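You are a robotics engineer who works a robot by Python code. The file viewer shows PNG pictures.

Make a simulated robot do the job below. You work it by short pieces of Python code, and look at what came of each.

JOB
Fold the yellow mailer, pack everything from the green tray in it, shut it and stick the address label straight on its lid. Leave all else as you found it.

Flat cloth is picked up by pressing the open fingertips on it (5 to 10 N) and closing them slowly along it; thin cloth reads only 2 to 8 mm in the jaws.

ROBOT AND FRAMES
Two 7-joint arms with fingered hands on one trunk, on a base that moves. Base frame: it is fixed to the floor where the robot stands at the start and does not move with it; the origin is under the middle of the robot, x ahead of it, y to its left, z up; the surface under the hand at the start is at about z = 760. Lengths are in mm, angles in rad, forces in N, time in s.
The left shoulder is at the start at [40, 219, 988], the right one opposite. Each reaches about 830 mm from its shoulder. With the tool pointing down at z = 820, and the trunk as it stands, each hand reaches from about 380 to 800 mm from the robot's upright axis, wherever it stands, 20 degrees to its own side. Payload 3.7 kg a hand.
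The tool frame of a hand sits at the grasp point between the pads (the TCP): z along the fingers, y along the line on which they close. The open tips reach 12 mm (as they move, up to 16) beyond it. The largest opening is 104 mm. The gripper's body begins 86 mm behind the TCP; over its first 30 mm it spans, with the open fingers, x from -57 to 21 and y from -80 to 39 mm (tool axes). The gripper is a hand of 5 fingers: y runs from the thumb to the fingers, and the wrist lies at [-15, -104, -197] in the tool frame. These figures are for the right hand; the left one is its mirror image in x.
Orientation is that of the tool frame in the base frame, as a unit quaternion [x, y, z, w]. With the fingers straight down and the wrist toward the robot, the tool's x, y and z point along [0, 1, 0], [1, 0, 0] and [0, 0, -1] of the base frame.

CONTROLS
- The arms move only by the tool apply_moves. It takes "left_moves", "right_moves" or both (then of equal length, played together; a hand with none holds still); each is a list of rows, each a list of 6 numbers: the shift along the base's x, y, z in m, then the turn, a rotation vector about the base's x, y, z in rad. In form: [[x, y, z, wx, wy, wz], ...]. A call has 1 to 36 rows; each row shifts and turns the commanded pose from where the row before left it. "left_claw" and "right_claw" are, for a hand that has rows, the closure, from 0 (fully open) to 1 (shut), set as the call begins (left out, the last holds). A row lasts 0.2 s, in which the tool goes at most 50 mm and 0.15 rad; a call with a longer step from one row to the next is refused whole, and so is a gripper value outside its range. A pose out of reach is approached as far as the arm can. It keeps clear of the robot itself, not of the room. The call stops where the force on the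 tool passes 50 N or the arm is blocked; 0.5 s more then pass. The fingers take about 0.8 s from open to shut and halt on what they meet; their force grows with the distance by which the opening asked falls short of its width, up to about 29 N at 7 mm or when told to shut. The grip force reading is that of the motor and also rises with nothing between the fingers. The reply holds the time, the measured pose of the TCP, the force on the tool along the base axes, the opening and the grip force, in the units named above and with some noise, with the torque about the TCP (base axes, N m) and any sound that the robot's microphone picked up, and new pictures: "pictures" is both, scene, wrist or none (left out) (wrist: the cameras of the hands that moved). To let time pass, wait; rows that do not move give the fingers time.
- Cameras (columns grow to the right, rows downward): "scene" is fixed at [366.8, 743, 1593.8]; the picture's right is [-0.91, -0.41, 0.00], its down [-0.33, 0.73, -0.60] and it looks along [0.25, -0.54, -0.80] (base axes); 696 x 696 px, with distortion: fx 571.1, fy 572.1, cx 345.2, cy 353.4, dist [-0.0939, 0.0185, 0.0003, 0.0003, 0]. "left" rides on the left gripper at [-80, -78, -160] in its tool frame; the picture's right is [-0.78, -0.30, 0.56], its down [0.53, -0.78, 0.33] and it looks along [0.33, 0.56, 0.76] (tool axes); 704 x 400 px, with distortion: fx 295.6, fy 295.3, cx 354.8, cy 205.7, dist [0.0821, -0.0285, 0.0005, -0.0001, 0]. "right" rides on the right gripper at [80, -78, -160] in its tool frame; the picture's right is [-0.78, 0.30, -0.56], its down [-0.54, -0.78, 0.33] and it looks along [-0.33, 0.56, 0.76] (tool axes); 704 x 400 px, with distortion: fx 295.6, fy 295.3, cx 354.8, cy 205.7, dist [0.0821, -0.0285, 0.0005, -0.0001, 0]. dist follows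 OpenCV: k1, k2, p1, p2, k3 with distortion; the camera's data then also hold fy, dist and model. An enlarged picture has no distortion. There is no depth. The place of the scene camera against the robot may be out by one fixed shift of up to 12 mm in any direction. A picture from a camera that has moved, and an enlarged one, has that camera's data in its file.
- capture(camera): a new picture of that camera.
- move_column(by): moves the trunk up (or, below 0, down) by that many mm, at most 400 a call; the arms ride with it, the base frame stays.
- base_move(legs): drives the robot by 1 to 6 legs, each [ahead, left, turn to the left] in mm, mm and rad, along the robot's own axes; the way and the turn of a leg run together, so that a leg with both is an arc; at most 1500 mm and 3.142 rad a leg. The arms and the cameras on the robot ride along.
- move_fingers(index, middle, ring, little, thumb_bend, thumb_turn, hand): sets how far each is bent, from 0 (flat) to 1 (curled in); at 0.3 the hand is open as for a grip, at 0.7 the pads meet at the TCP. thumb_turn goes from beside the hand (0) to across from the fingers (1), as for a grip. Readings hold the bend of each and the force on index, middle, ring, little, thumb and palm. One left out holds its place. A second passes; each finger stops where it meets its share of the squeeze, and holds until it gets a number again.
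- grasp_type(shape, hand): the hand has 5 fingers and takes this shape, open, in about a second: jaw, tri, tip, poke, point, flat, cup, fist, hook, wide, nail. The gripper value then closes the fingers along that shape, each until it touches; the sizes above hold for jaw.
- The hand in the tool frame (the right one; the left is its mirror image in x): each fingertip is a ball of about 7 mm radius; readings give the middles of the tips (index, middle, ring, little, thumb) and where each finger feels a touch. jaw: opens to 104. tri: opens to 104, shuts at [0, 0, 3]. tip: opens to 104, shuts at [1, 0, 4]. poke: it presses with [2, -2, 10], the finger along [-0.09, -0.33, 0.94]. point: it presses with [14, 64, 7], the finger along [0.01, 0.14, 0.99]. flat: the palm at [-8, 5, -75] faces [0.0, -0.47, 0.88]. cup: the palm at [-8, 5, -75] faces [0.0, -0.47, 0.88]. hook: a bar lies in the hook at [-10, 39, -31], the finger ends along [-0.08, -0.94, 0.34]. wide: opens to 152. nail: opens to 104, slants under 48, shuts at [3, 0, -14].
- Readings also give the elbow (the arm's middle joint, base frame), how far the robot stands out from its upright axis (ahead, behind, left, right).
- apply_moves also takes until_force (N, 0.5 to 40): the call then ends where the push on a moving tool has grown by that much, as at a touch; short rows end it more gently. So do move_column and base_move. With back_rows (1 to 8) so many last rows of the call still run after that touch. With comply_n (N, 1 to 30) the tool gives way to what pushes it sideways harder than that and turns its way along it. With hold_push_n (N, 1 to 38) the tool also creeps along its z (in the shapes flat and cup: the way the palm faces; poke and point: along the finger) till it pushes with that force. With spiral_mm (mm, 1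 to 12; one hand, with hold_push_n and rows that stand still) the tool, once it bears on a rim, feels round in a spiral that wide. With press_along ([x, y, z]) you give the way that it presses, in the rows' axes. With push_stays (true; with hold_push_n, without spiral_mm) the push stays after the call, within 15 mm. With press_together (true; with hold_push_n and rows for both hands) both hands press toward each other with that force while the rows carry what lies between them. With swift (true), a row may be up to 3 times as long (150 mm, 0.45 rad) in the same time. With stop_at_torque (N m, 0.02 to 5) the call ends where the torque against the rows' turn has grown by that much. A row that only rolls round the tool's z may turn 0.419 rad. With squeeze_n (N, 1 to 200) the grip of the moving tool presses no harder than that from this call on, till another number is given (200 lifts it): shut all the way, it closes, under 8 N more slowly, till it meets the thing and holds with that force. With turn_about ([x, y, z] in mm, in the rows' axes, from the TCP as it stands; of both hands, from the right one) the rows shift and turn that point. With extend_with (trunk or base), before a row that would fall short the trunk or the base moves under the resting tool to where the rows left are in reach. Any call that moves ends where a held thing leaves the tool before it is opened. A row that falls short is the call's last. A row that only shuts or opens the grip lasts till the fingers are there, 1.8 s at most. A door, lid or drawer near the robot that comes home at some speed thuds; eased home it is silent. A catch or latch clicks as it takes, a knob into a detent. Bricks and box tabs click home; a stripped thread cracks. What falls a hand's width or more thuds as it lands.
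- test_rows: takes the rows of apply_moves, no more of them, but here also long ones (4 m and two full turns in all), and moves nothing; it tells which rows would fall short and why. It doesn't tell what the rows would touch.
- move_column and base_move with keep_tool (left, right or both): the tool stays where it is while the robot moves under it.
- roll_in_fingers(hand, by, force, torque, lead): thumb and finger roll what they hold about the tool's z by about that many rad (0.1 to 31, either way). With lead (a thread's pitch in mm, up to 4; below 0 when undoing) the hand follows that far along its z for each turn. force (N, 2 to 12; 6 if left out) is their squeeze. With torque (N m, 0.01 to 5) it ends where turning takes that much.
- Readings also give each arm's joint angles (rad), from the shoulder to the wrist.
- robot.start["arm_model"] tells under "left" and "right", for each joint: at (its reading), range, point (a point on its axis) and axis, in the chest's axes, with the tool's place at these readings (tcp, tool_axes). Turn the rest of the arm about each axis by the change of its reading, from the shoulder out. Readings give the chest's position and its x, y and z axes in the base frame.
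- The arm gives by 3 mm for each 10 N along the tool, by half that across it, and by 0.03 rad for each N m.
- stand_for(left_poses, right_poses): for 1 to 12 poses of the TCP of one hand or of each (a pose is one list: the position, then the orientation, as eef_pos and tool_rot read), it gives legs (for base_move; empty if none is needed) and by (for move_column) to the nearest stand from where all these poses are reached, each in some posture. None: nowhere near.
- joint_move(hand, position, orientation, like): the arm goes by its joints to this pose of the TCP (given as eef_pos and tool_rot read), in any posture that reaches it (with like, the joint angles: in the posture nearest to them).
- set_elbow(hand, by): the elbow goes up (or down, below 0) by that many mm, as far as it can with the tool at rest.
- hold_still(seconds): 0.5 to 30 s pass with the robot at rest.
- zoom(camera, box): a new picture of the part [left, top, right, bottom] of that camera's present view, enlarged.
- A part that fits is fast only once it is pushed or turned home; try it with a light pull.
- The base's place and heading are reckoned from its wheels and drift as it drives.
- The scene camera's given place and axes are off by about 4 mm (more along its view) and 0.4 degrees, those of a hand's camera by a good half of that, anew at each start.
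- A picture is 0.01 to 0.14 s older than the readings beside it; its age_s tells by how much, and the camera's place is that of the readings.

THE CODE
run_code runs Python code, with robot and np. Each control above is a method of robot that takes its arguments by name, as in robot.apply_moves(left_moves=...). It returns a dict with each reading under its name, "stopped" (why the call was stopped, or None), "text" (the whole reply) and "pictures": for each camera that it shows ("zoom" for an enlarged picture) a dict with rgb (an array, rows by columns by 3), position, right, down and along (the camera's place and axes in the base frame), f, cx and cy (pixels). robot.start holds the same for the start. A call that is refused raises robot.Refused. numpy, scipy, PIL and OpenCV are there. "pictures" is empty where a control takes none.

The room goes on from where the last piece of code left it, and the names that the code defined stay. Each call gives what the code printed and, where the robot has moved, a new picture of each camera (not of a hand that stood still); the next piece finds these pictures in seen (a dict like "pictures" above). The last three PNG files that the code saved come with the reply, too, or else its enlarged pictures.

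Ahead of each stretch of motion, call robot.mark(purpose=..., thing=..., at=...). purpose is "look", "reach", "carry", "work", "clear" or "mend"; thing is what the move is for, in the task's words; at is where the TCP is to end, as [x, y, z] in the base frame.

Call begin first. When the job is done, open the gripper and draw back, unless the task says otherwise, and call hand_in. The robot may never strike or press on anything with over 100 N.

Request:
begin()

```text
The code runs in /workdir/runs/start0.
time: 0.0
left_eef_pos: [473.1, 261.6, 987.7]
left_tool_rot: [0.707, 0.707, -0.001, -0.001]
left_ft_force: [0.0, 0.3, -1.0]
left_torque: [0.02, -0.03, 0.0]
left_grip_width: 103.7
left_gripper_force: 0.1
left_shape: jaw
left_bend: [0.3, 0.3, 0.3, 0.3, 0.3, 0.97]
left_finger forces: [0.0, 0.0, 0.0, 0.1, 0.1, 0.0]
left_fingertips: [[-6.4, 57.6, 3.6], [10.8, 59.2, 4.1], [27.7, 60.5, -0.1], [43.2, 57.4, -18.3], [0.3, -59.2, 2.2]]
left_joint angles: [1.391, 0.806, -0.583, 1.908, 1.126, -2.011, 0.723]
left_elbow: [266.4, 440.0, 965.1]
right_eef_pos: [559.8, -197.1, 1037.8]
right_tool_rot: [0.707, 0.707, 0.0, -0.001]
right_ft_force: [0.2, 0.6, -0.5]
right_torque: [-0.04, 0.0, 0.01]
right_grip_width: 103.4
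right_gripper_force: 0.1
right_shape: jaw
right_bend: [0.3, 0.3, 0.3, 0.3, 0.3, 0.97]
right_finger forces: [0.0, 0.0, 0.0, 0.0, 0.0, 0.0]
right_fingertips: [[6.4, 58.5, 3.5], [-10.7, 58.4, 4.0], [-27.8, 59.0, 0.6], [-42.9, 57.2, -19.0], [0.5, -58.9, 2.4]]
right_joint angles: [1.785, 0.609, -1.042, 1.454, -1.958, 1.782, -2.433]
right_elbow: [300.2, -386.7, 1059.5]
trunk travel left (down, up): [-225.0, 246.0]
robot x, y, heading: [3.1, -0.8, 0.001]
stands out: [635.0, 427.0, 520.0, 465.0]
chest position: [2.3, 0.4, 987.3]
chest axes: [[1.0, 0.0, -0.0018], [0.0, 1.0, -0.0003], [0.0018, 0.0003, 1.0]]
at 0 s; pictures: scene, right, left
```

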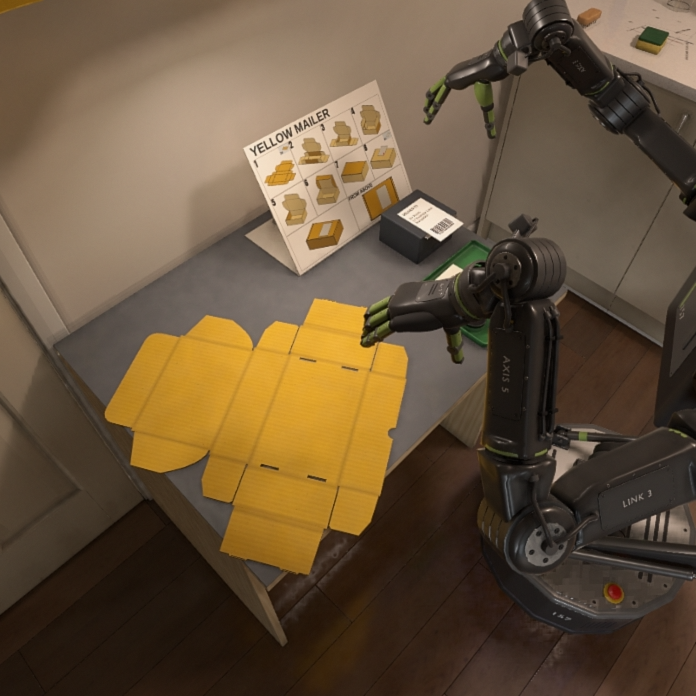

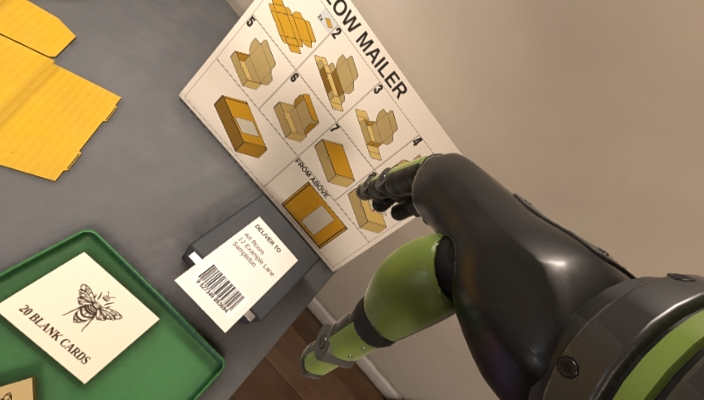

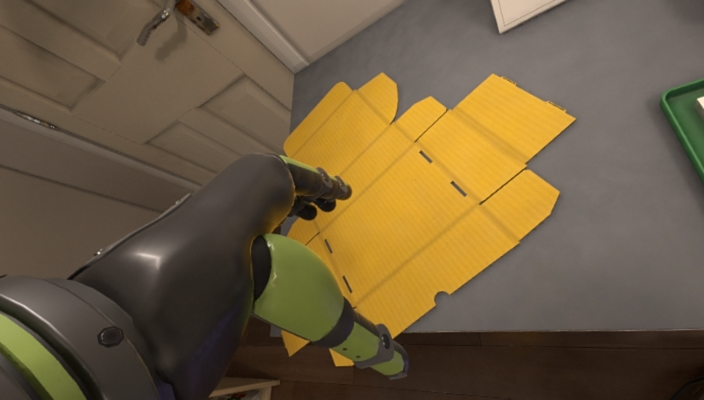

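```python
from PIL import Image
import json, os
print(robot.start.keys())
print(robot.start['arm_model'])
for c,p in robot.start['pictures'].items():
    print(c,{k:v for k,v in p.items() if k!='rgb'})
r=robot.zoom(camera='scene',box=[235,70,425,280])
Image.fromarray(r['pictures']['zoom']['rgb']).save('a.png')
print(r['text'])
r=robot.zoom(camera='right',box=[170,0,470,280])
Image.fromarray(r['pictures']['zoom']['rgb']).save('b.png')
r=robot.zoom(camera='scene',box=[90,270,430,610])
Image.fromarray(r['pictures']['zoom']['rgb']).save('c.png')
```

```text
dict_keys(['stopped', 'text', 'time', 'left_eef_pos', 'left_tool_rot', 'left_ft_force', 'left_torque', 'left_grip_width', 'left_gripper_force', 'left_shape', 'left_bend', 'left_finger forces', 'left_fingertips', 'left_joint angles', 'left_elbow', 'right_eef_pos', 'right_tool_rot', 'right_ft_force', 'right_torque', 'right_grip_width', 'right_gripper_force', 'right_shape', 'right_bend', 'right_finger forces', 'right_fingertips', 'right_joint angles', 'right_elbow', 'trunk travel left (down, up)', 'robot x, y, heading', 'stands out', 'chest position', 'chest axes', 'pictures', 'arm_model'])
{'left': {'at': [1.39085, 0.80617, -0.58294, 1.90799, 1.12504, -2.01149, 0.72309], 'range': [[-1.15192, 2.96706], [-0.40143, 2.56563], [-2.56563, 2.56563], [0.03491, 2.51327], [-2.86234, 2.86234], [-2.00713, 2.00713], [-3.00197, 3.00197]], 'point': [[38.2, 150.3, 0.7], [38.2, 218.8, 0.7], [103.1, 287.5, -10.9], [265.1, 440.1, -23.1], [308.1, 395.1, 49.8], [364.5, 275.9, 199.0], [397.7, 275.9, 155.1]], 'axis': [[0.0, -1.0, -0.0003], [0.1771, -0.0003, 0.9842], [-0.6814, -0.7216, 0.1224], [0.4954, -0.5777, -0.6487], [-0.2831, 0.5986, -0.7493], [-0.5274, -0.7497, -0.3997], [-0.6038, -0.0002, 0.7972]], 'slides': [False, False, False, False, False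, False, False], 'tcp': [469.4, 260.9, 2.0], 'tool_axes': [[-0.0001, 1.0, 0.0003], [1.0, 0.0001, 0.0024], [0.0024, 0.0003, -1.0]]}, 'right': {'at': [1.78582, 0.60947, -1.04144, 1.45456, -1.95861, 1.78268, -2.43264], 'range': [[-1.15192, 2.96706], [-0.40143, 2.56563], [-2.56563, 2.56563], [0.03491, 2.51327], [-2.86234, 2.86234], [-2.00713, 2.00713], [-3.00197, 3.00197]], 'point': [[38.2, -151.0, 0.6], [38.2, -219.5, 0.6], [114.4, -274.0, 17.3], [299.7, -386.9, 68.5], [358.2, -340.3, 128.3], [450.7, -213.6, 251.0], [483.9, -213.6, 207.1]], 'axis': [[0.0, -1.0, -0.0003], [0.2151, 0.0003, -0.9766], [0.8007, -0.5726, 0.1762], [-0.468, -0.4143, 0.7806], [0.4643, 0.6363, 0.616], [-0.5191, 0.7591, -0.3928], [0.6039, 0.0005, -0.7971]], 'slides': [False, False, False, False, False, False, False], 'tcp': [555.6, -198.5, 54.0], 'tool_axes': [[-0.0002, 1.0, 0.0005], [1.0, 0.0002, 0.0026], [0.0026, 0.0005, -1.0]]}}
scene {'position': array([ 366.8,  743. , 1593.8]), 'right': array([-0.9114, -0.4114,  0.    ]), 'down': array([-0.33  ,  0.7311, -0.5971]), 'along': array([ 0.2457, -0.5442, -0.8021]), 'f': 571.1, 'cx': 345.2, 'cy': 353.4, 'fy': 572.1, 'dist': array([-0.0939,  0.0185,  0.0003,  0.0003,  0.    ]), 'model': 'radial', 'age_s': 0.099}
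right {'position': array([ 481.4, -117.9, 1197.8]), 'right': array([ 0.2965, -0.7757,  0.5571]), 'down': array([-0.7781, -0.5345, -0.3302]), 'along': array([ 0.5539, -0.3355, -0.762 ]), 'f': 295.6, 'cx': 354.8, 'cy': 205.7, 'fy': 295.3, 'dist': array([ 0.0821, -0.0285,  0.0005, -0.0001,  0.    ]), 'model': 'radial', 'age_s': 0.043}
left {'position': array([ 397.5,  180. , 1147.5]), 'right': array([-0.2955, -0.777 , -0.5559]), 'down': array([-0.7766,  0.5342, -0.3338]), 'along': array([ 0.5563,  0.3332, -0.7613]), 'f': 295.6, 'cx': 354.8, 'cy': 205.7, 'fy': 295.3, 'dist': array([ 0.0821, -0.0285,  0.0005, -0.0001,  0.    ]), 'model': 'radial', 'age_s': 0.035}
3.20 times; it has an f, cx and cy of its own
at 0 s; pictures: a.png, b.png, c.png
```

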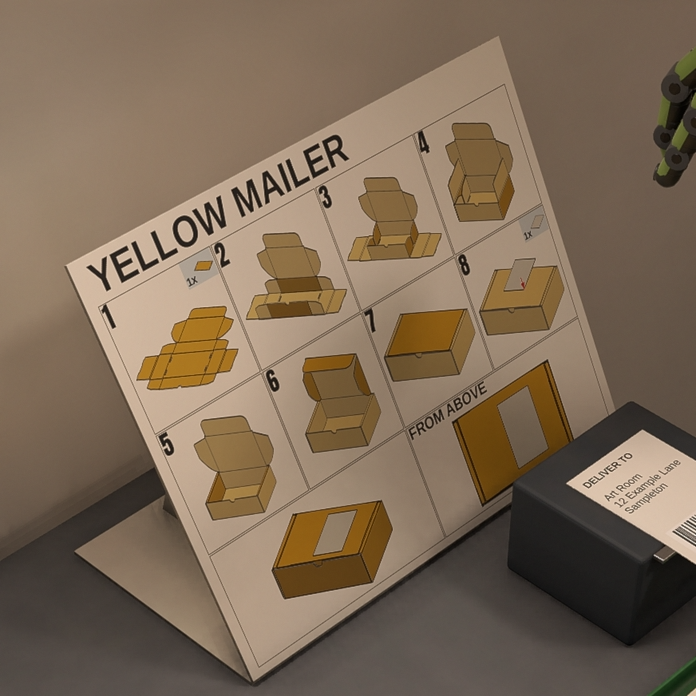

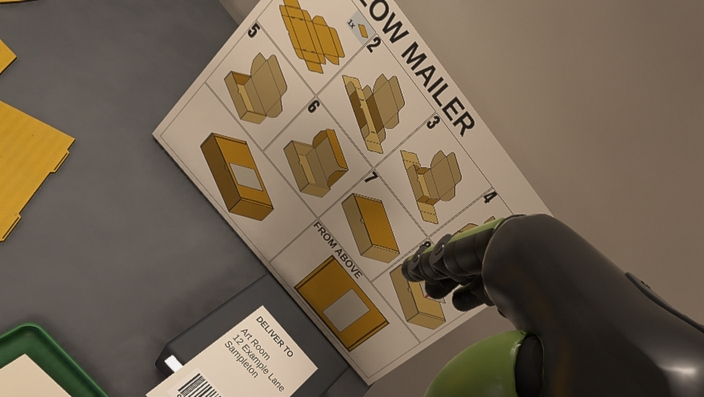

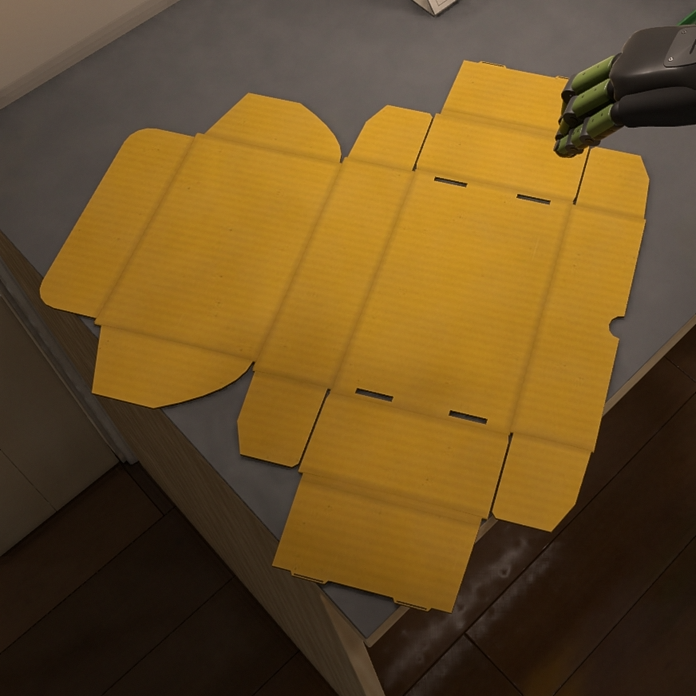

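```python
import cv2
def Z(cam,box,name=None):
    r=robot.zoom(camera=cam,box=[int(b) for b in box]); p=r['pictures']['zoom']
    if name: Image.fromarray(p['rgb']).save(name)
    return p
Z('scene',[255,125,335,205],'a.png')
Z('scene',[320,90,405,175],'b.png')
Z('scene',[275,155,385,265],'c.png')
```

```text
at 0 s; pictures: a.png, b.png, c.png
```

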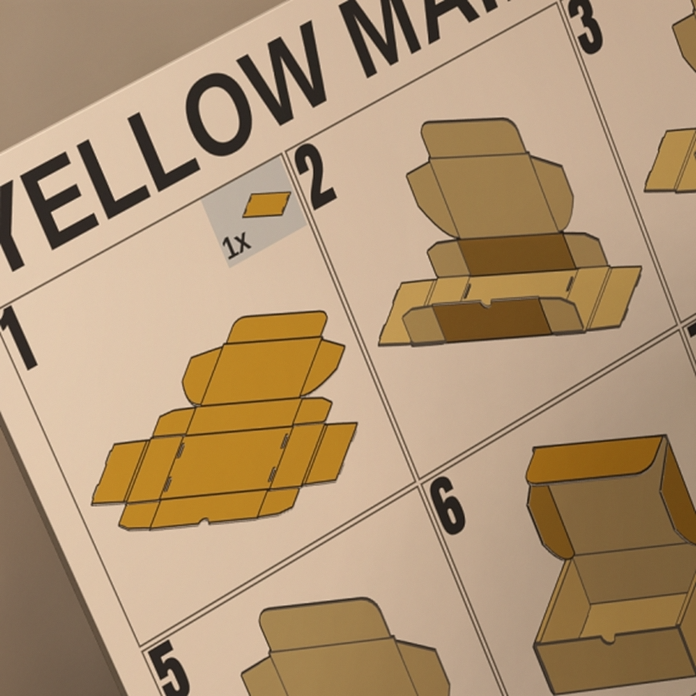

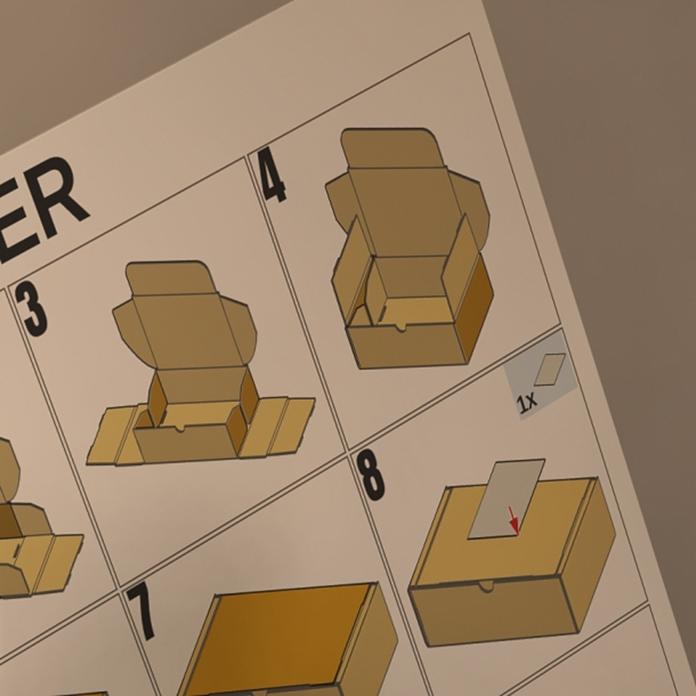

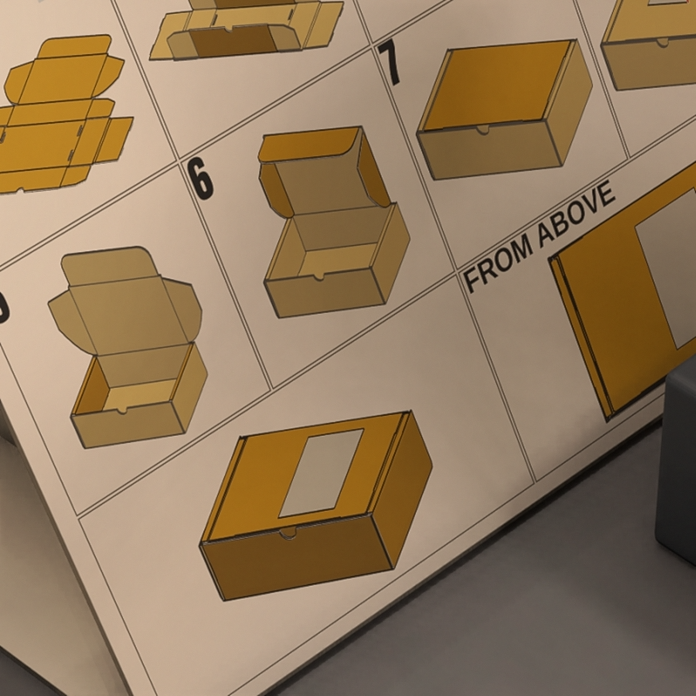

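```python
from scipy.spatial.transform import Rotation as Rot
np.set_printoptions(precision=1,suppress=True,linewidth=150)
def proj(p,X):
    X=np.atleast_2d(np.asarray(X,float))-p['position']
    x=X@p['right'];y=X@p['down'];z=X@p['along']
    x=x/z;y=y/z
    d=p.get('dist')
    if d is not None:
        k1,k2,p1,p2,k3=d; r2=x*x+y*y
        g=1+k1*r2+k2*r2*r2+k3*r2**3
        x,y=x*g+2*p1*x*y+p2*(r2+2*x*x), y*g+p1*(r2+2*y*y)+2*p2*x*y
    return np.stack([p['f']*x+p['cx'],p.get('fy',p['f'])*y+p['cy']],-1)
def ray(p,uv):
    K=np.array([[p['f'],0,p['cx']],[0,p.get('fy',p['f']),p['cy']],[0,0,1]])
    d=p.get('dist'); d=np.zeros(5) if d is None else np.array(d,float)
    xy=cv2.undistortPoints(np.array(uv,float).reshape(-1,1,2),K,d).reshape(-1,2)
    v=xy[:,:1]*p['right']+xy[:,1:]*p['down']+p['along']
    return v/np.linalg.norm(v,axis=1,keepdims=True)
def onz(p,uv,z):
    v=ray(p,uv); t=(z-p['position'][2])/v[:,2]
    return p['position']+v*t[:,None]
def tri(obs):
    A=np.zeros((3,3));b=np.zeros(3)
    for p,uv in obs:
        v=ray(p,uv)[0];M=np.eye(3)-np.outer(v,v);A+=M;b+=M@p['position']
    X=np.linalg.solve(A,b)
    return X,[float(np.linalg.norm(np.cross(X-p['position'],ray(p,uv)[0]))) for p,uv in obs]
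def topview(p,z,xr,yr,s=1.0,name=None,grid=50):
    # picture up = +x, left = +y
    H=int((xr[1]-xr[0])*s);W=int((yr[1]-yr[0])*s)
    xs=xr[1]-(np.arange(H)+.5)/s; ys=yr[1]-(np.arange(W)+.5)/s
    XX,YY=np.meshgrid(xs,ys,indexing='ij')
    P=np.stack([XX,YY,np.full_like(XX,z)],-1).reshape(-1,3)
    uv=proj(p,P).astype(np.float32)
    zc=(P-p['position'])@p['along']; rr=np.linalg.norm(P-p['position'],axis=1)
    uv[zc<0.5*rr]=-100
    uv=uv.reshape(H,W,2)
    im=cv2.remap(p['rgb'],uv[...,0],uv[...,1],cv2.INTER_CUBIC).copy()
    if grid:
        ov=im.copy()
        for x in range(int(np.ceil(xr[0]/grid))*grid,int(xr[1]),grid):
            r=int((xr[1]-x)*s);cv2.line(ov,(0,r),(W,r),(0,255,255),1);cv2.putText(im,str(x),(2,r-2),0,0.4,(255,255,255),1);cv2.putText(ov,str(x),(2,r-2),0,0.4,(255,255,255),1)
        for y in range(int(np.ceil(yr[0]/grid))*grid,int(yr[1]),grid):
            c=int((yr[1]-y)*s);cv2.line(ov,(c,0),(c,H),(0,255,255),1);cv2.putText(im,str(y),(c+2,12),0,0.4,(255,255,255),1);cv2.putText(ov,str(y),(c+2,12),0,0.4,(255,255,255),1)
        im=cv2.addWeighted(im,.75,ov,.25,0)
    if name: Image.fromarray(im).save(name)
    return im
S0=robot.start['pictures']
topview(S0['scene'],760,(300,1000),(-450,650),1.0,'a.png')
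topview(S0['left'],760,(300,1000),(-450,650),1.0,'b.png')
topview(S0['right'],760,(300,1000),(-450,650),1.0,'c.png')
```

```text
at 0 s; pictures: a.png, b.png, c.png
```

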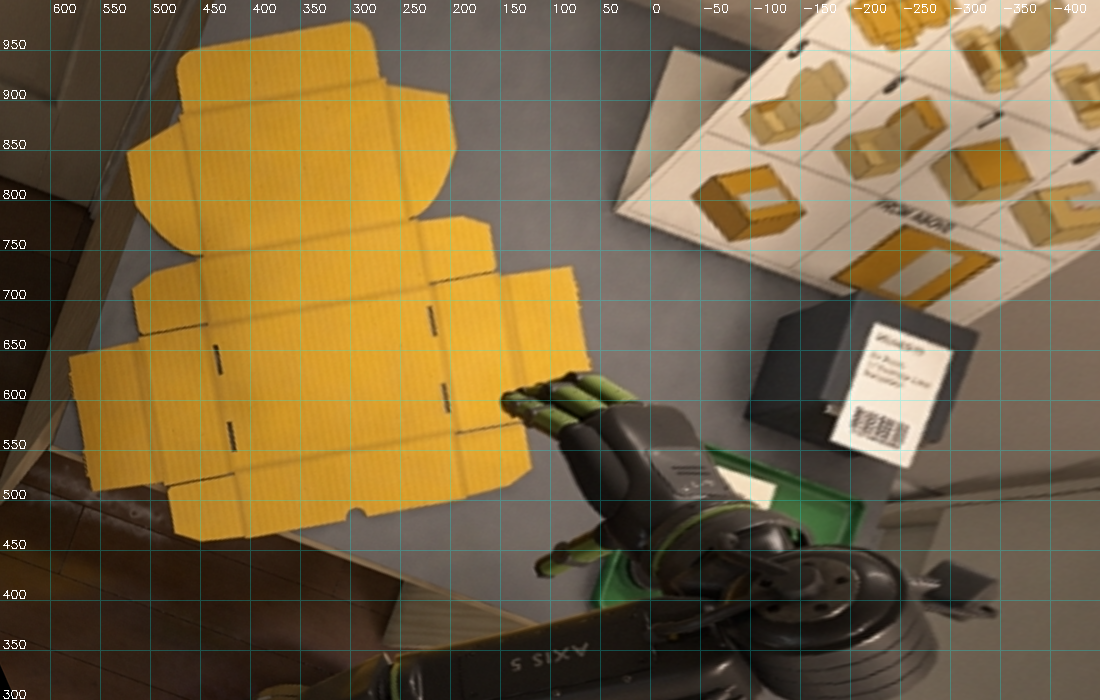

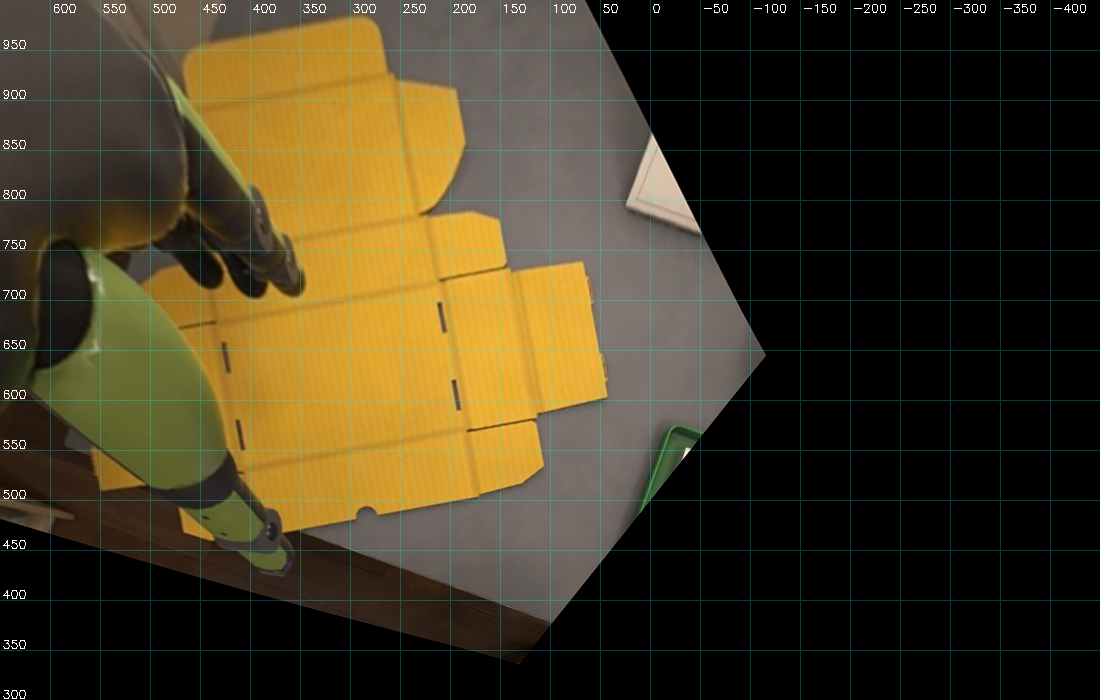

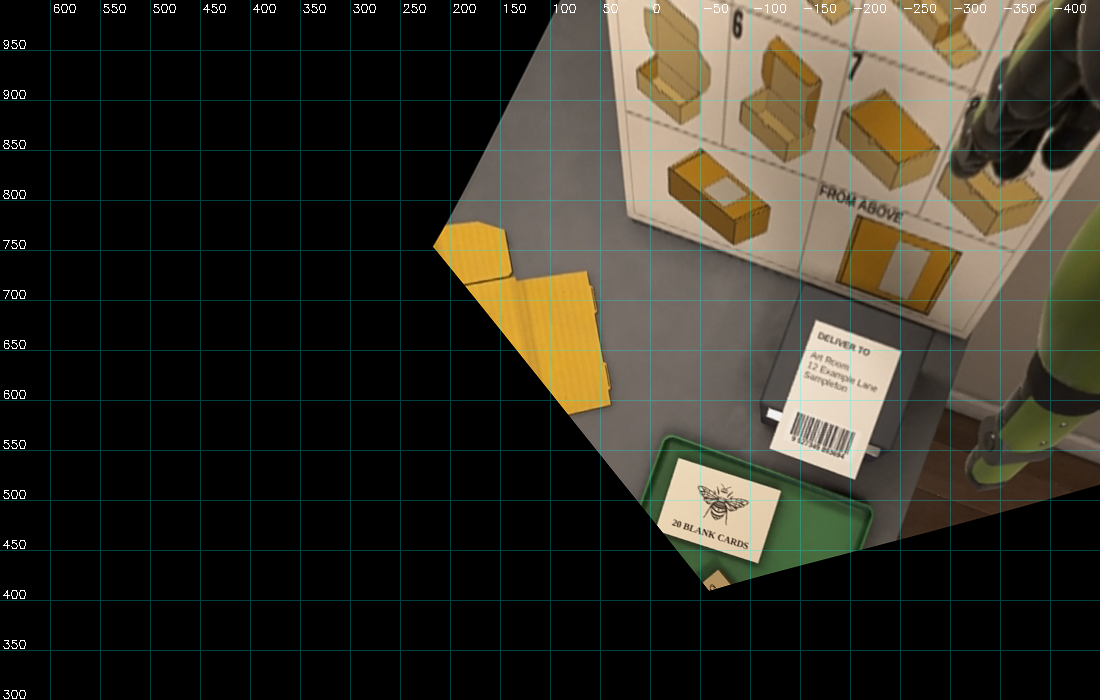

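```python
pa=Z('scene',[215,440,395,600],'a.png')
pb=Z('scene',[250,285,420,420],'b.png')
pc=Z('left',[380,50,600,260],'c.png')
for p in (pa,pb,pc): print({k:v for k,v in p.items() if k!='rgb'},p['rgb'].shape)
```

```text
{'position': array([ 366.8,  743. , 1593.8]), 'right': array([-0.9, -0.4,  0. ]), 'down': array([-0.3,  0.7, -0.6]), 'along': array([ 0.2, -0.5, -0.8]), 'f': 2162.8, 'cx': 504.2, 'cy': -292.8, 'age_s': 0.099} (696, 696, 3)
{'position': array([ 366.8,  743. , 1593.8]), 'right': array([-0.9, -0.4,  0. ]), 'down': array([-0.3,  0.7, -0.6]), 'along': array([ 0.2, -0.5, -0.8]), 'f': 2330.2, 'cx': 389.8, 'cy': 351.7, 'age_s': 0.099} (696, 696, 3)
{'position': array([ 397.5,  180. , 1147.5]), 'right': array([-0.3, -0.8, -0.6]), 'down': array([-0.8,  0.5, -0.3]), 'along': array([ 0.6,  0.3, -0.8]), 'f': 566.6, 'cx': 102.5, 'cy': 292.9, 'age_s': 0.035} (397, 704, 3)
at 0 s; pictures: a.png, b.png, c.png
```

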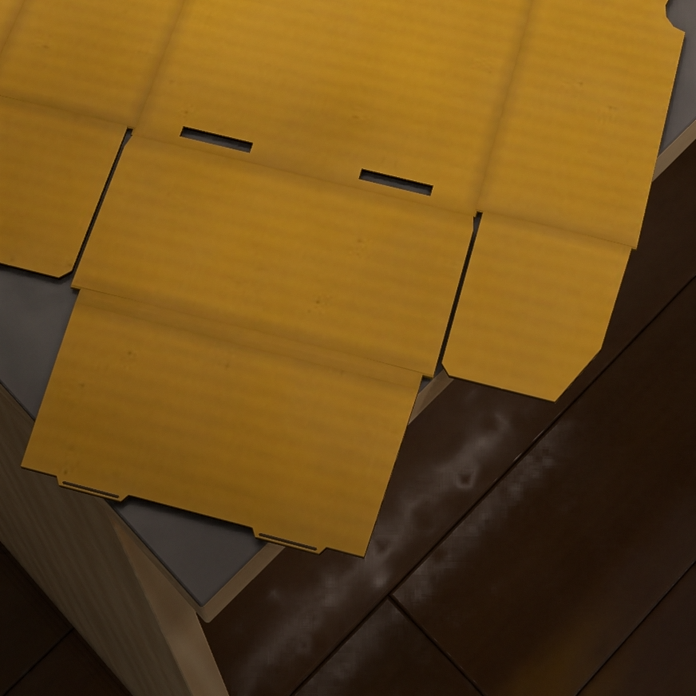

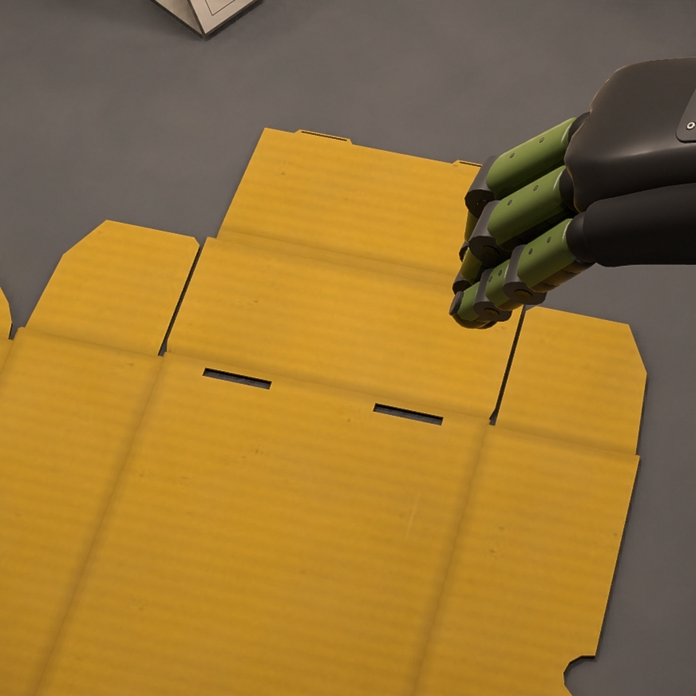

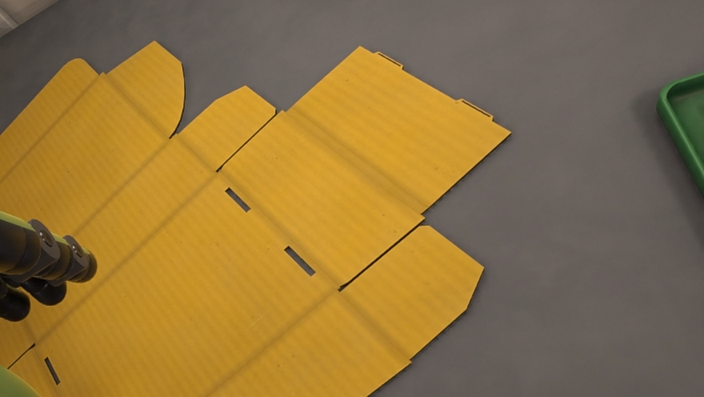

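```python
pd=Z('right',[0,200,330,400],'a.png')
pe=Z('scene',[370,180,510,360],'b.png')
pf=Z('right',[150,190,350,350],'c.png')
```

```text
at 0 s; pictures: a.png, b.png, c.png
```

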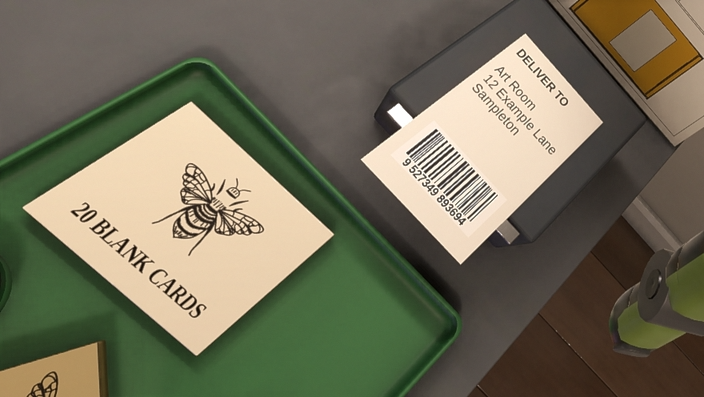

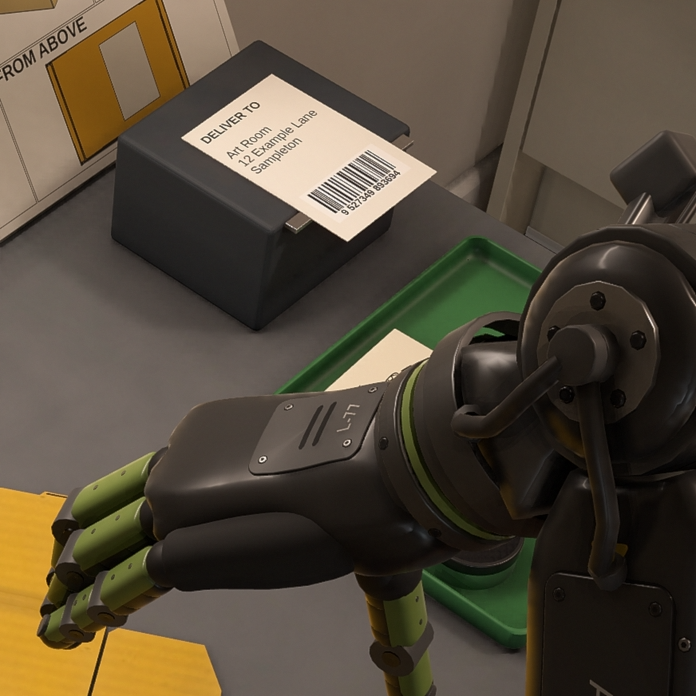

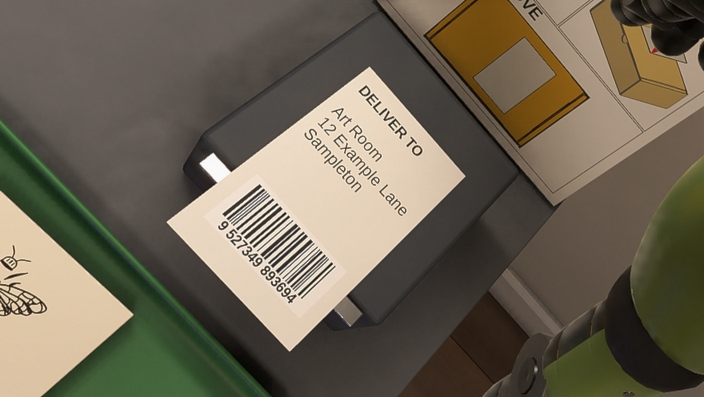

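```python
def planeview(p,O,U,V,ur,vr,s=2.0,name=None,grid=10,lab=50):
    # picture up = +U, left = +V
    H=int((ur[1]-ur[0])*s);W=int((vr[1]-vr[0])*s)
    us=ur[1]-(np.arange(H)+.5)/s; vs=vr[1]-(np.arange(W)+.5)/s
    UU,VV=np.meshgrid(us,vs,indexing='ij')
    P=np.array(O)+UU.reshape(-1,1)*np.array(U)+VV.reshape(-1,1)*np.array(V)
    uv=proj(p,P).astype(np.float32)
    zc=(P-p['position'])@p['along']; rr=np.linalg.norm(P-p['position'],axis=1)
    uv[zc<0.5*rr]=-100
    uv=uv.reshape(H,W,2)
    im=cv2.remap(p['rgb'],uv[...,0],uv[...,1],cv2.INTER_CUBIC).copy()
    if grid:
        ov=im.copy()
        for x in range(int(np.ceil(ur[0]/grid))*grid,int(ur[1]),grid):
            r=int((ur[1]-x)*s);cv2.line(ov,(0,r),(W,r),(0,255,255) if x%lab else (0,0,255),1)
        for y in range(int(np.ceil(vr[0]/grid))*grid,int(vr[1]),grid):
            c=int((vr[1]-y)*s);cv2.line(ov,(c,0),(c,H),(0,255,255) if y%lab else (0,0,255),1)
        im=cv2.addWeighted(im,.8,ov,.2,0)
        for x in range(int(np.ceil(ur[0]/lab))*lab,int(ur[1]),lab):
            r=int((ur[1]-x)*s);cv2.putText(im,str(x),(2,r-2),0,0.4,(255,255,255),1)
        for y in range(int(np.ceil(vr[0]/lab))*lab,int(vr[1]),lab):
            c=int((vr[1]-y)*s);cv2.putText(im,str(y),(c+2,12),0,0.4,(255,255,255),1)
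    if name: Image.fromarray(im).save(name)
    return im
# slot centres
sc=S0['scene']
pz=Z('scene',[90,270,430,610])
slots_s=[(450,182),(533,199.5),(374,394.5),(468,416.5)]
for z in (755,762,770):
    print(z,onz(pz,slots_s,z))
print(onz(pc,[(237.5,199.5),(299.5,261.5),(52,371)],762))
print(tri([(pz,slots_s[0]),(pc,(237.5,199.5))]),tri([(pz,slots_s[1]),(pc,(299.5,261.5))]),tri([(pz,slots_s[2]),(pc,(52,371))]))
pr=Z('right',[0,0,200,200],'c.png')
pl=Z('left',[470,50,600,160],'b.png')
```

```text
755 [[679.9 215.7 755. ]
 [602.6 202.3 755. ]
 [641.1 430.3 755. ]
 [563.8 416.2 755. ]]
762 [[677.3 220.1 762. ]
 [600.6 206.8 762. ]
 [638.8 432.9 762. ]
 [562.1 418.9 762. ]]
770 [[674.3 225.1 770. ]
 [598.4 212.  770. ]
 [636.2 435.9 770. ]
 [560.2 422.  770. ]]
[[679.7 207.6 762. ]
 [602.  193.8 762. ]
 [639.4 422.2 762. ]]
(array([685.3, 209.7, 749.2]), [3.3128026300509403, 3.312802630050808]) (array([607.6, 195.1, 746.2]), [2.613769464880043, 2.6137694648799292]) (array([643.8, 428.5, 752.1]), [1.698391544849066, 1.6983915448493516])
at 0 s; pictures: c.png, b.png
```

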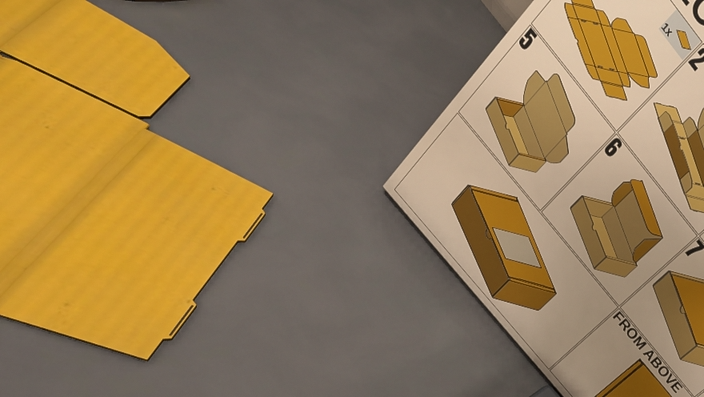

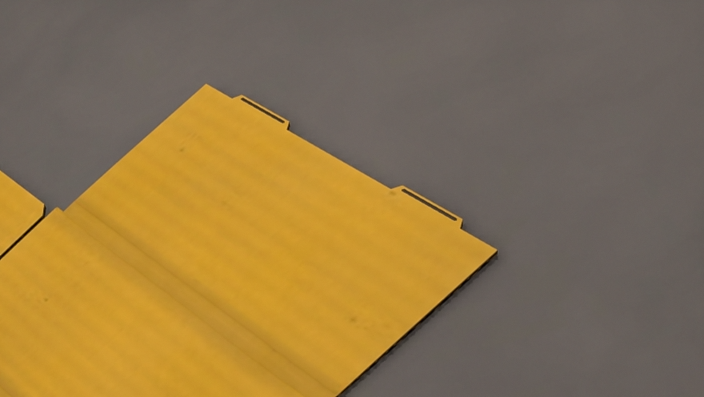

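```python
print(tri([(pl,(206,84)),(pr,(273,194))]),tri([(pl,(497,251)),(pr,(148,360))]))
for z in (755,762,770):
    print(z,onz(pl,[(206,84),(497,251)],z),onz(pr,[(273,194),(148,360)],z),onz(pb,[(264,128)],z))
C=onz(pz,slots_s,762); O=C.mean(0)
u=(C[0]-C[1]+C[2]-C[3]);v=(C[2]-C[0]+C[3]-C[1]); print(np.degrees(np.arctan2(u[1],u[0])),np.degrees(np.arctan2(v[1],v[0]))-90,O)
a=np.radians(10.0);U=np.array([np.cos(a),np.sin(a),0]);V=np.array([-np.sin(a),np.cos(a),0])
planeview(pz,O,U,V,(-160,370),(-280,280),2.0,'a.png')
```

```text
(array([734.2,  65.8, 757.2]), [4.210173791261453, 4.210173791261468]) (array([599.4,  40.9, 756.8]), [3.7514052927853103, 3.75140529278531])
755 [[741.4  65.9 755. ]
 [604.3  41.  755. ]] [[730.9  64.3 755. ]
 [596.3  39.8 755. ]] [[734.6  76.1 755. ]]
762 [[735.2  67.9 762. ]
 [600.7  43.5 762. ]] [[727.   61.4 762. ]
 [594.4  37.3 762. ]] [[731.5  81.6 762. ]]
770 [[728.2  70.2 770. ]
 [596.4  46.4 770. ]] [[722.4  58.2 770. ]
 [592.4  34.5 770. ]] [[728.  88. 770.]]
10.070824578758774 10.272390340096663 [619.7 319.7 762. ]
at 0 s; pictures: a.png
```

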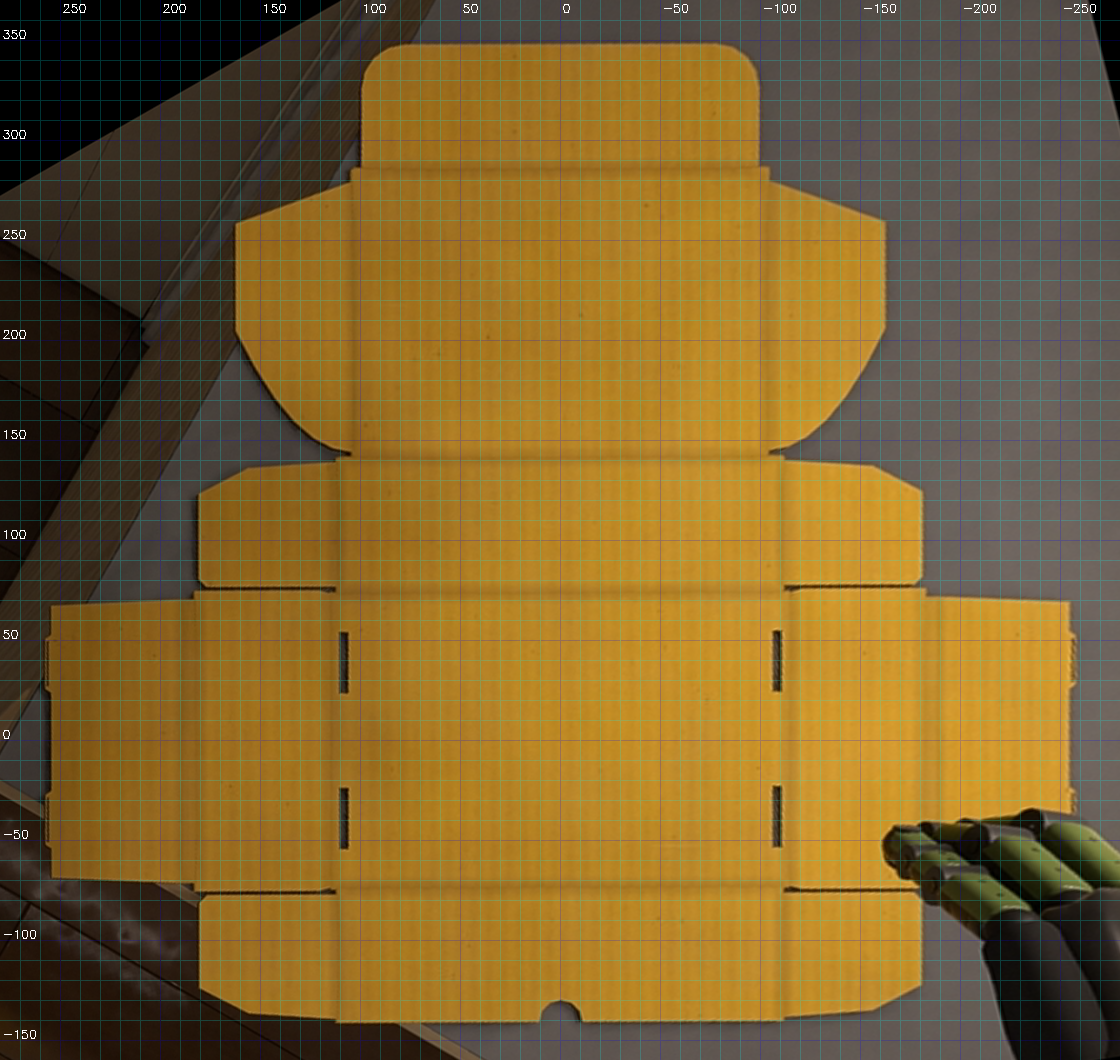

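```python
a=np.radians(10.15);U=np.array([np.cos(a),np.sin(a),0]);V=np.array([-np.sin(a),np.cos(a),0])
def enh(im,name):
    g=im[...,0].astype(float); g=g/ (cv2.GaussianBlur(g,(0,0),25)+1)
    g=np.clip((g-0.85)/0.25,0,1)*255
    Image.fromarray(g.astype(np.uint8)).save(name)
im=planeview(pa,O,U,V,(-150,100),(70,270),4.0,'a.png',grid=0); 
g=im[...,0].astype(float)
vs=270-(np.arange(g.shape[1])+.5)/4; us=100-(np.arange(g.shape[0])+.5)/4
import matplotlib; matplotlib.use('Agg'); import matplotlib.pyplot as plt
fig,ax=plt.subplots(4,1,figsize=(14,11))
ax[0].plot(vs,g[(us<15)&(us>-15)].mean(0));ax[0].plot(vs,g[(us<-30)&(us>-48)].mean(0));ax[0].plot(vs,g[(us<-90)&(us>-115)].mean(0));ax[0].set_xticks(range(70,271,5));ax[0].grid()
im=planeview(pz,O,U,V,(-160,370),(-280,280),4.0,None,grid=0);g=im[...,0].astype(float)
vs=280-(np.arange(g.shape[1])+.5)/4; us=370-(np.arange(g.shape[0])+.5)/4
ax[1].plot(us,g[:,(vs<70)&(vs>20)].mean(1));ax[1].set_xticks(range(-160,371,20));ax[1].grid()
ax[2].plot(vs,g[(us<250)&(us>210)].mean(0));ax[2].plot(vs,g[(us<120)&(us>90)].mean(0));ax[2].set_xticks(range(-280,281,20));ax[2].grid()
ax[3].plot(vs,g[(us<15)&(us>-15)].mean(0));ax[3].plot(vs,g[(us<48)&(us>30)].mean(0));ax[3].set_xticks(range(-280,281,20));ax[3].grid()
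plt.tight_layout();plt.savefig('b.png',dpi=90)
Z('scene',[215,500,330,590],'c.png')
```

```text
Traceback (most recent call last):
  File "code8", line 10, in <module>
    import matplotlib; matplotlib.use('Agg'); import matplotlib.pyplot as plt
    ^^^^^^^^^^^^^^^^^
ModuleNotFoundError: No module named 'matplotlib'
at 0 s; pictures: a.png
```

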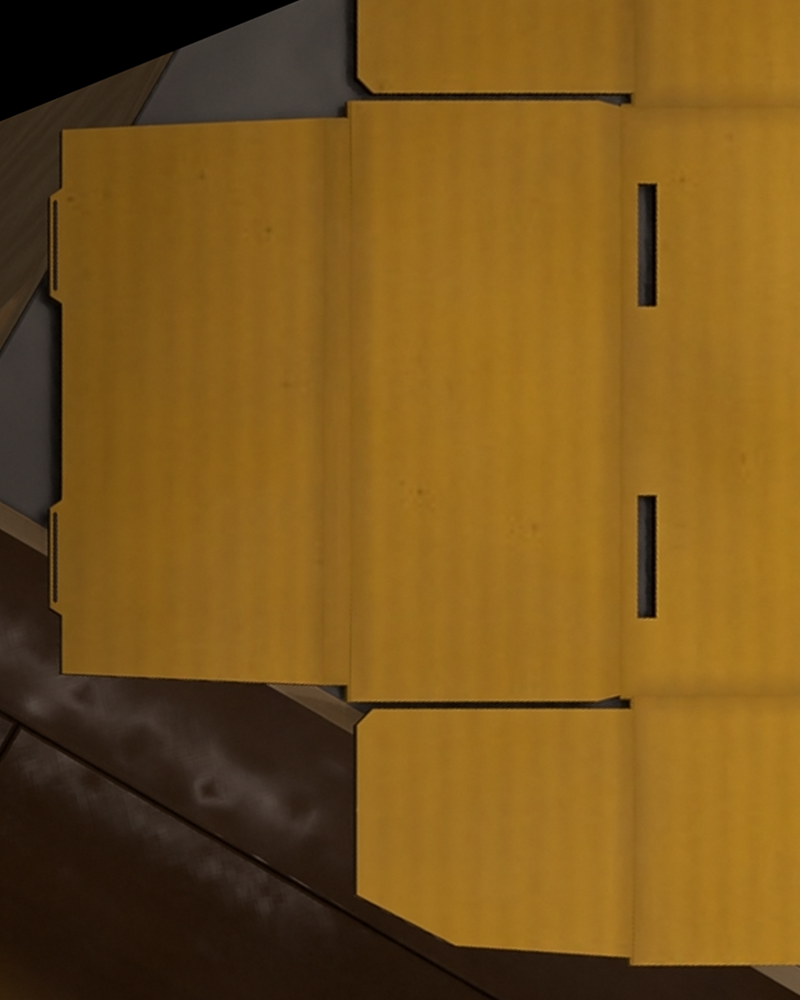

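```python
ph=Z('scene',[410,10,570,160],None)
def Rq(q): return Rot.from_quat(q).as_matrix()
st=robot.start
Rr=Rq(st['right_tool_rot']);Pr=np.array(st['right_eef_pos'])
Rl=Rq(st['left_tool_rot']);Pl=np.array(st['left_eef_pos'])
# right hand in its plane x=+6 : up = -z, left = +y
planeview(ph,Pr+Rr[:,0]*6,-Rr[:,2],Rr[:,1],(-40,240),(-170,130),3.0,'a.png')
Image.fromarray(ph['rgb']).save('b.png')
pt=Z('left',[230,130,450,400],'c.png')
for t in st['right_fingertips']: print(proj(ph,Pr+Rr@np.array(t)))
for t in st['left_fingertips']: print(proj(pt,Pl+Rl@np.array(t)))
```

```text
[[ 86.9 494.2]]
[[ 99.7 475.9]]
[[111.9 449.3]]
[[132.7 391. ]]
[[353.8 546.9]]
[[359.7  95.9]]
[[334. 112.]]
[[304.5 124.6]]
[[259.  134.2]]
[[433.  349.6]]
at 0 s; pictures: a.png, b.png, c.png
```

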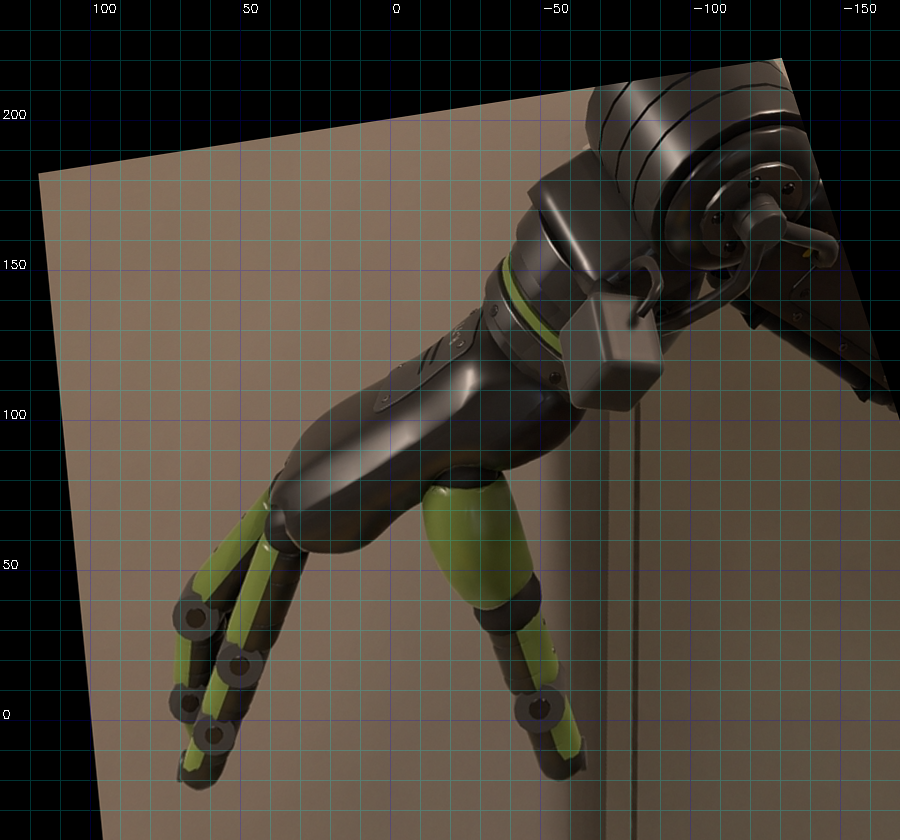

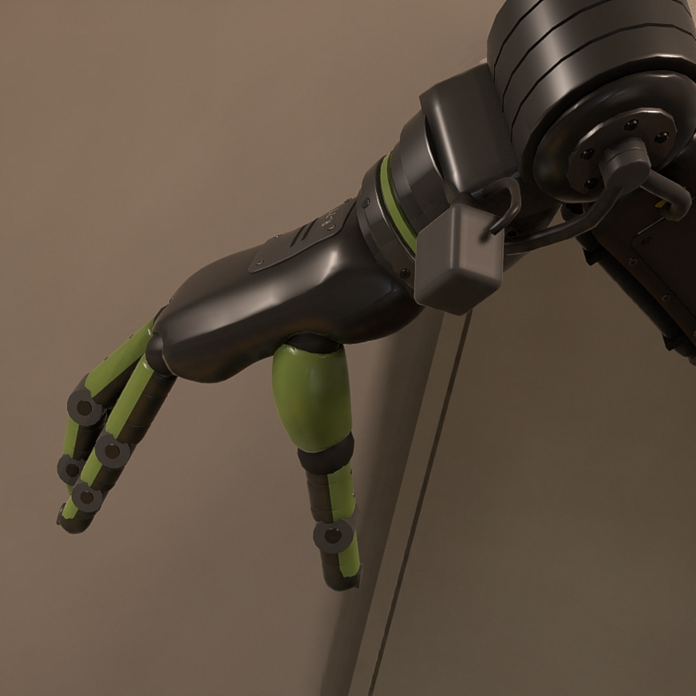

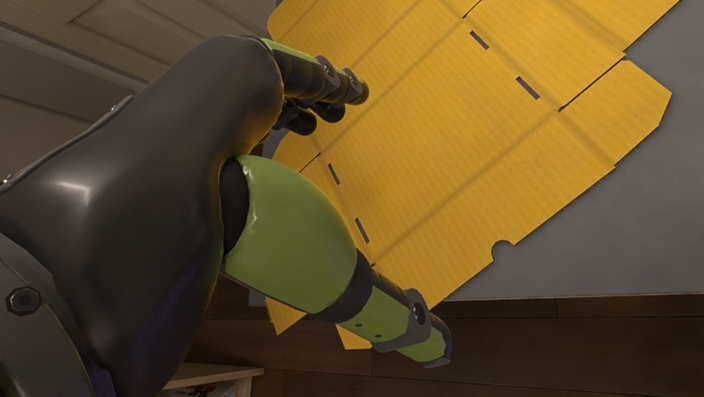

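```python
from scipy.optimize import least_squares
AM=robot.start['arm_model']
def fk(h,q):
    m=AM[h];R=np.eye(3);t=np.zeros(3);pts=[];axs=[]
    for i in range(7):
        a=np.array(m['axis'][i]);a=a/np.linalg.norm(a);p=np.array(m['point'][i])
        pts.append(R@p+t);axs.append(R@a)
        Ri=Rot.from_rotvec(a*(q[i]-m['at'][i])).as_matrix()
        t=R@(p-Ri@p)+t;R=R@Ri
    return R@np.array(m['tcp'])+t,R@np.array(m['tool_axes']).T,np.array(pts),np.array(axs)
def ik(h,P,R,q0,it=60,mid=0.0):
    lo,hi=np.array(AM[h]['range']).T;q=np.array(q0,float)
    for k in range(it):
        p,r,pts,axs=fk(h,q)
        e=np.r_[(P-p)/300,Rot.from_matrix(R@r.T).as_rotvec()]
        J=np.vstack([np.cross(axs,p-pts).T/300,axs.T])
        Ji=J.T@np.linalg.inv(J@J.T+1e-3*np.eye(6))
        dq=Ji@e
        if mid:
            x=(q-(lo+hi)/2)/((hi-lo)/2); dq+=(np.eye(7)-np.linalg.pinv(J)@J)@(-mid*x**5)
        n=np.abs(dq).max()
        if n>0.3:dq*=0.3/n
        q=np.clip(q+dq,lo,hi)
        if n<1e-4:break
    p,r,pts,axs=fk(h,q)
    return q,np.linalg.norm(P-p),np.linalg.norm(Rot.from_matrix(R@r.T).as_rotvec()),pts
for h in ('left','right'):
    p,r,pts,axs=fk(h,AM[h]['at']);print(np.linalg.norm(pts[3]-pts[1]),np.linalg.norm(pts[5]-pts[3]),r.T@(pts[5]-p),r.T@axs[6]*100)
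z1=Z('scene',[415,85,455,135],'a.png');z2=Z('scene',[470,100,510,150],'b.png');z3=Z('scene',[350,295,480,375],'c.png')
for t in st['right_fingertips']: print(proj(z1,Pr+Rr@np.array(t)),proj(z2,Pr+Rr@np.array(t)))
for t in st['left_fingertips']: print(proj(z3,Pl+Rl@np.array(t)))
print(z1['f'],z3['f'])
```

```text
317.8423193975277 293.54796882281437 [  15.1 -104.4 -197.2] [  0.  -60.2 -79.9]
317.8292308772118 293.4964054294362 [ -15.  -104.4 -197.3] [-0.  60.2 79.9]
[[285.3 427.7]] [[-449.2  233.8]]
[[326.4 369.3]] [[-408.3  175.6]]
[[365.5 284.1]] [[-369.3   90.7]]
[[431.8  97.6]] [[-303.2  -95.2]]
[[1139.2  596.2]] [[401.9 401.7]]
[[170.5 268.3]]
[[139.6 314.1]]
[[110.3 348.9]]
[[100.  351.8]]
[[593.1 429.7]]
7465.1 3038.9
at 0 s; pictures: a.png, b.png, c.png
```

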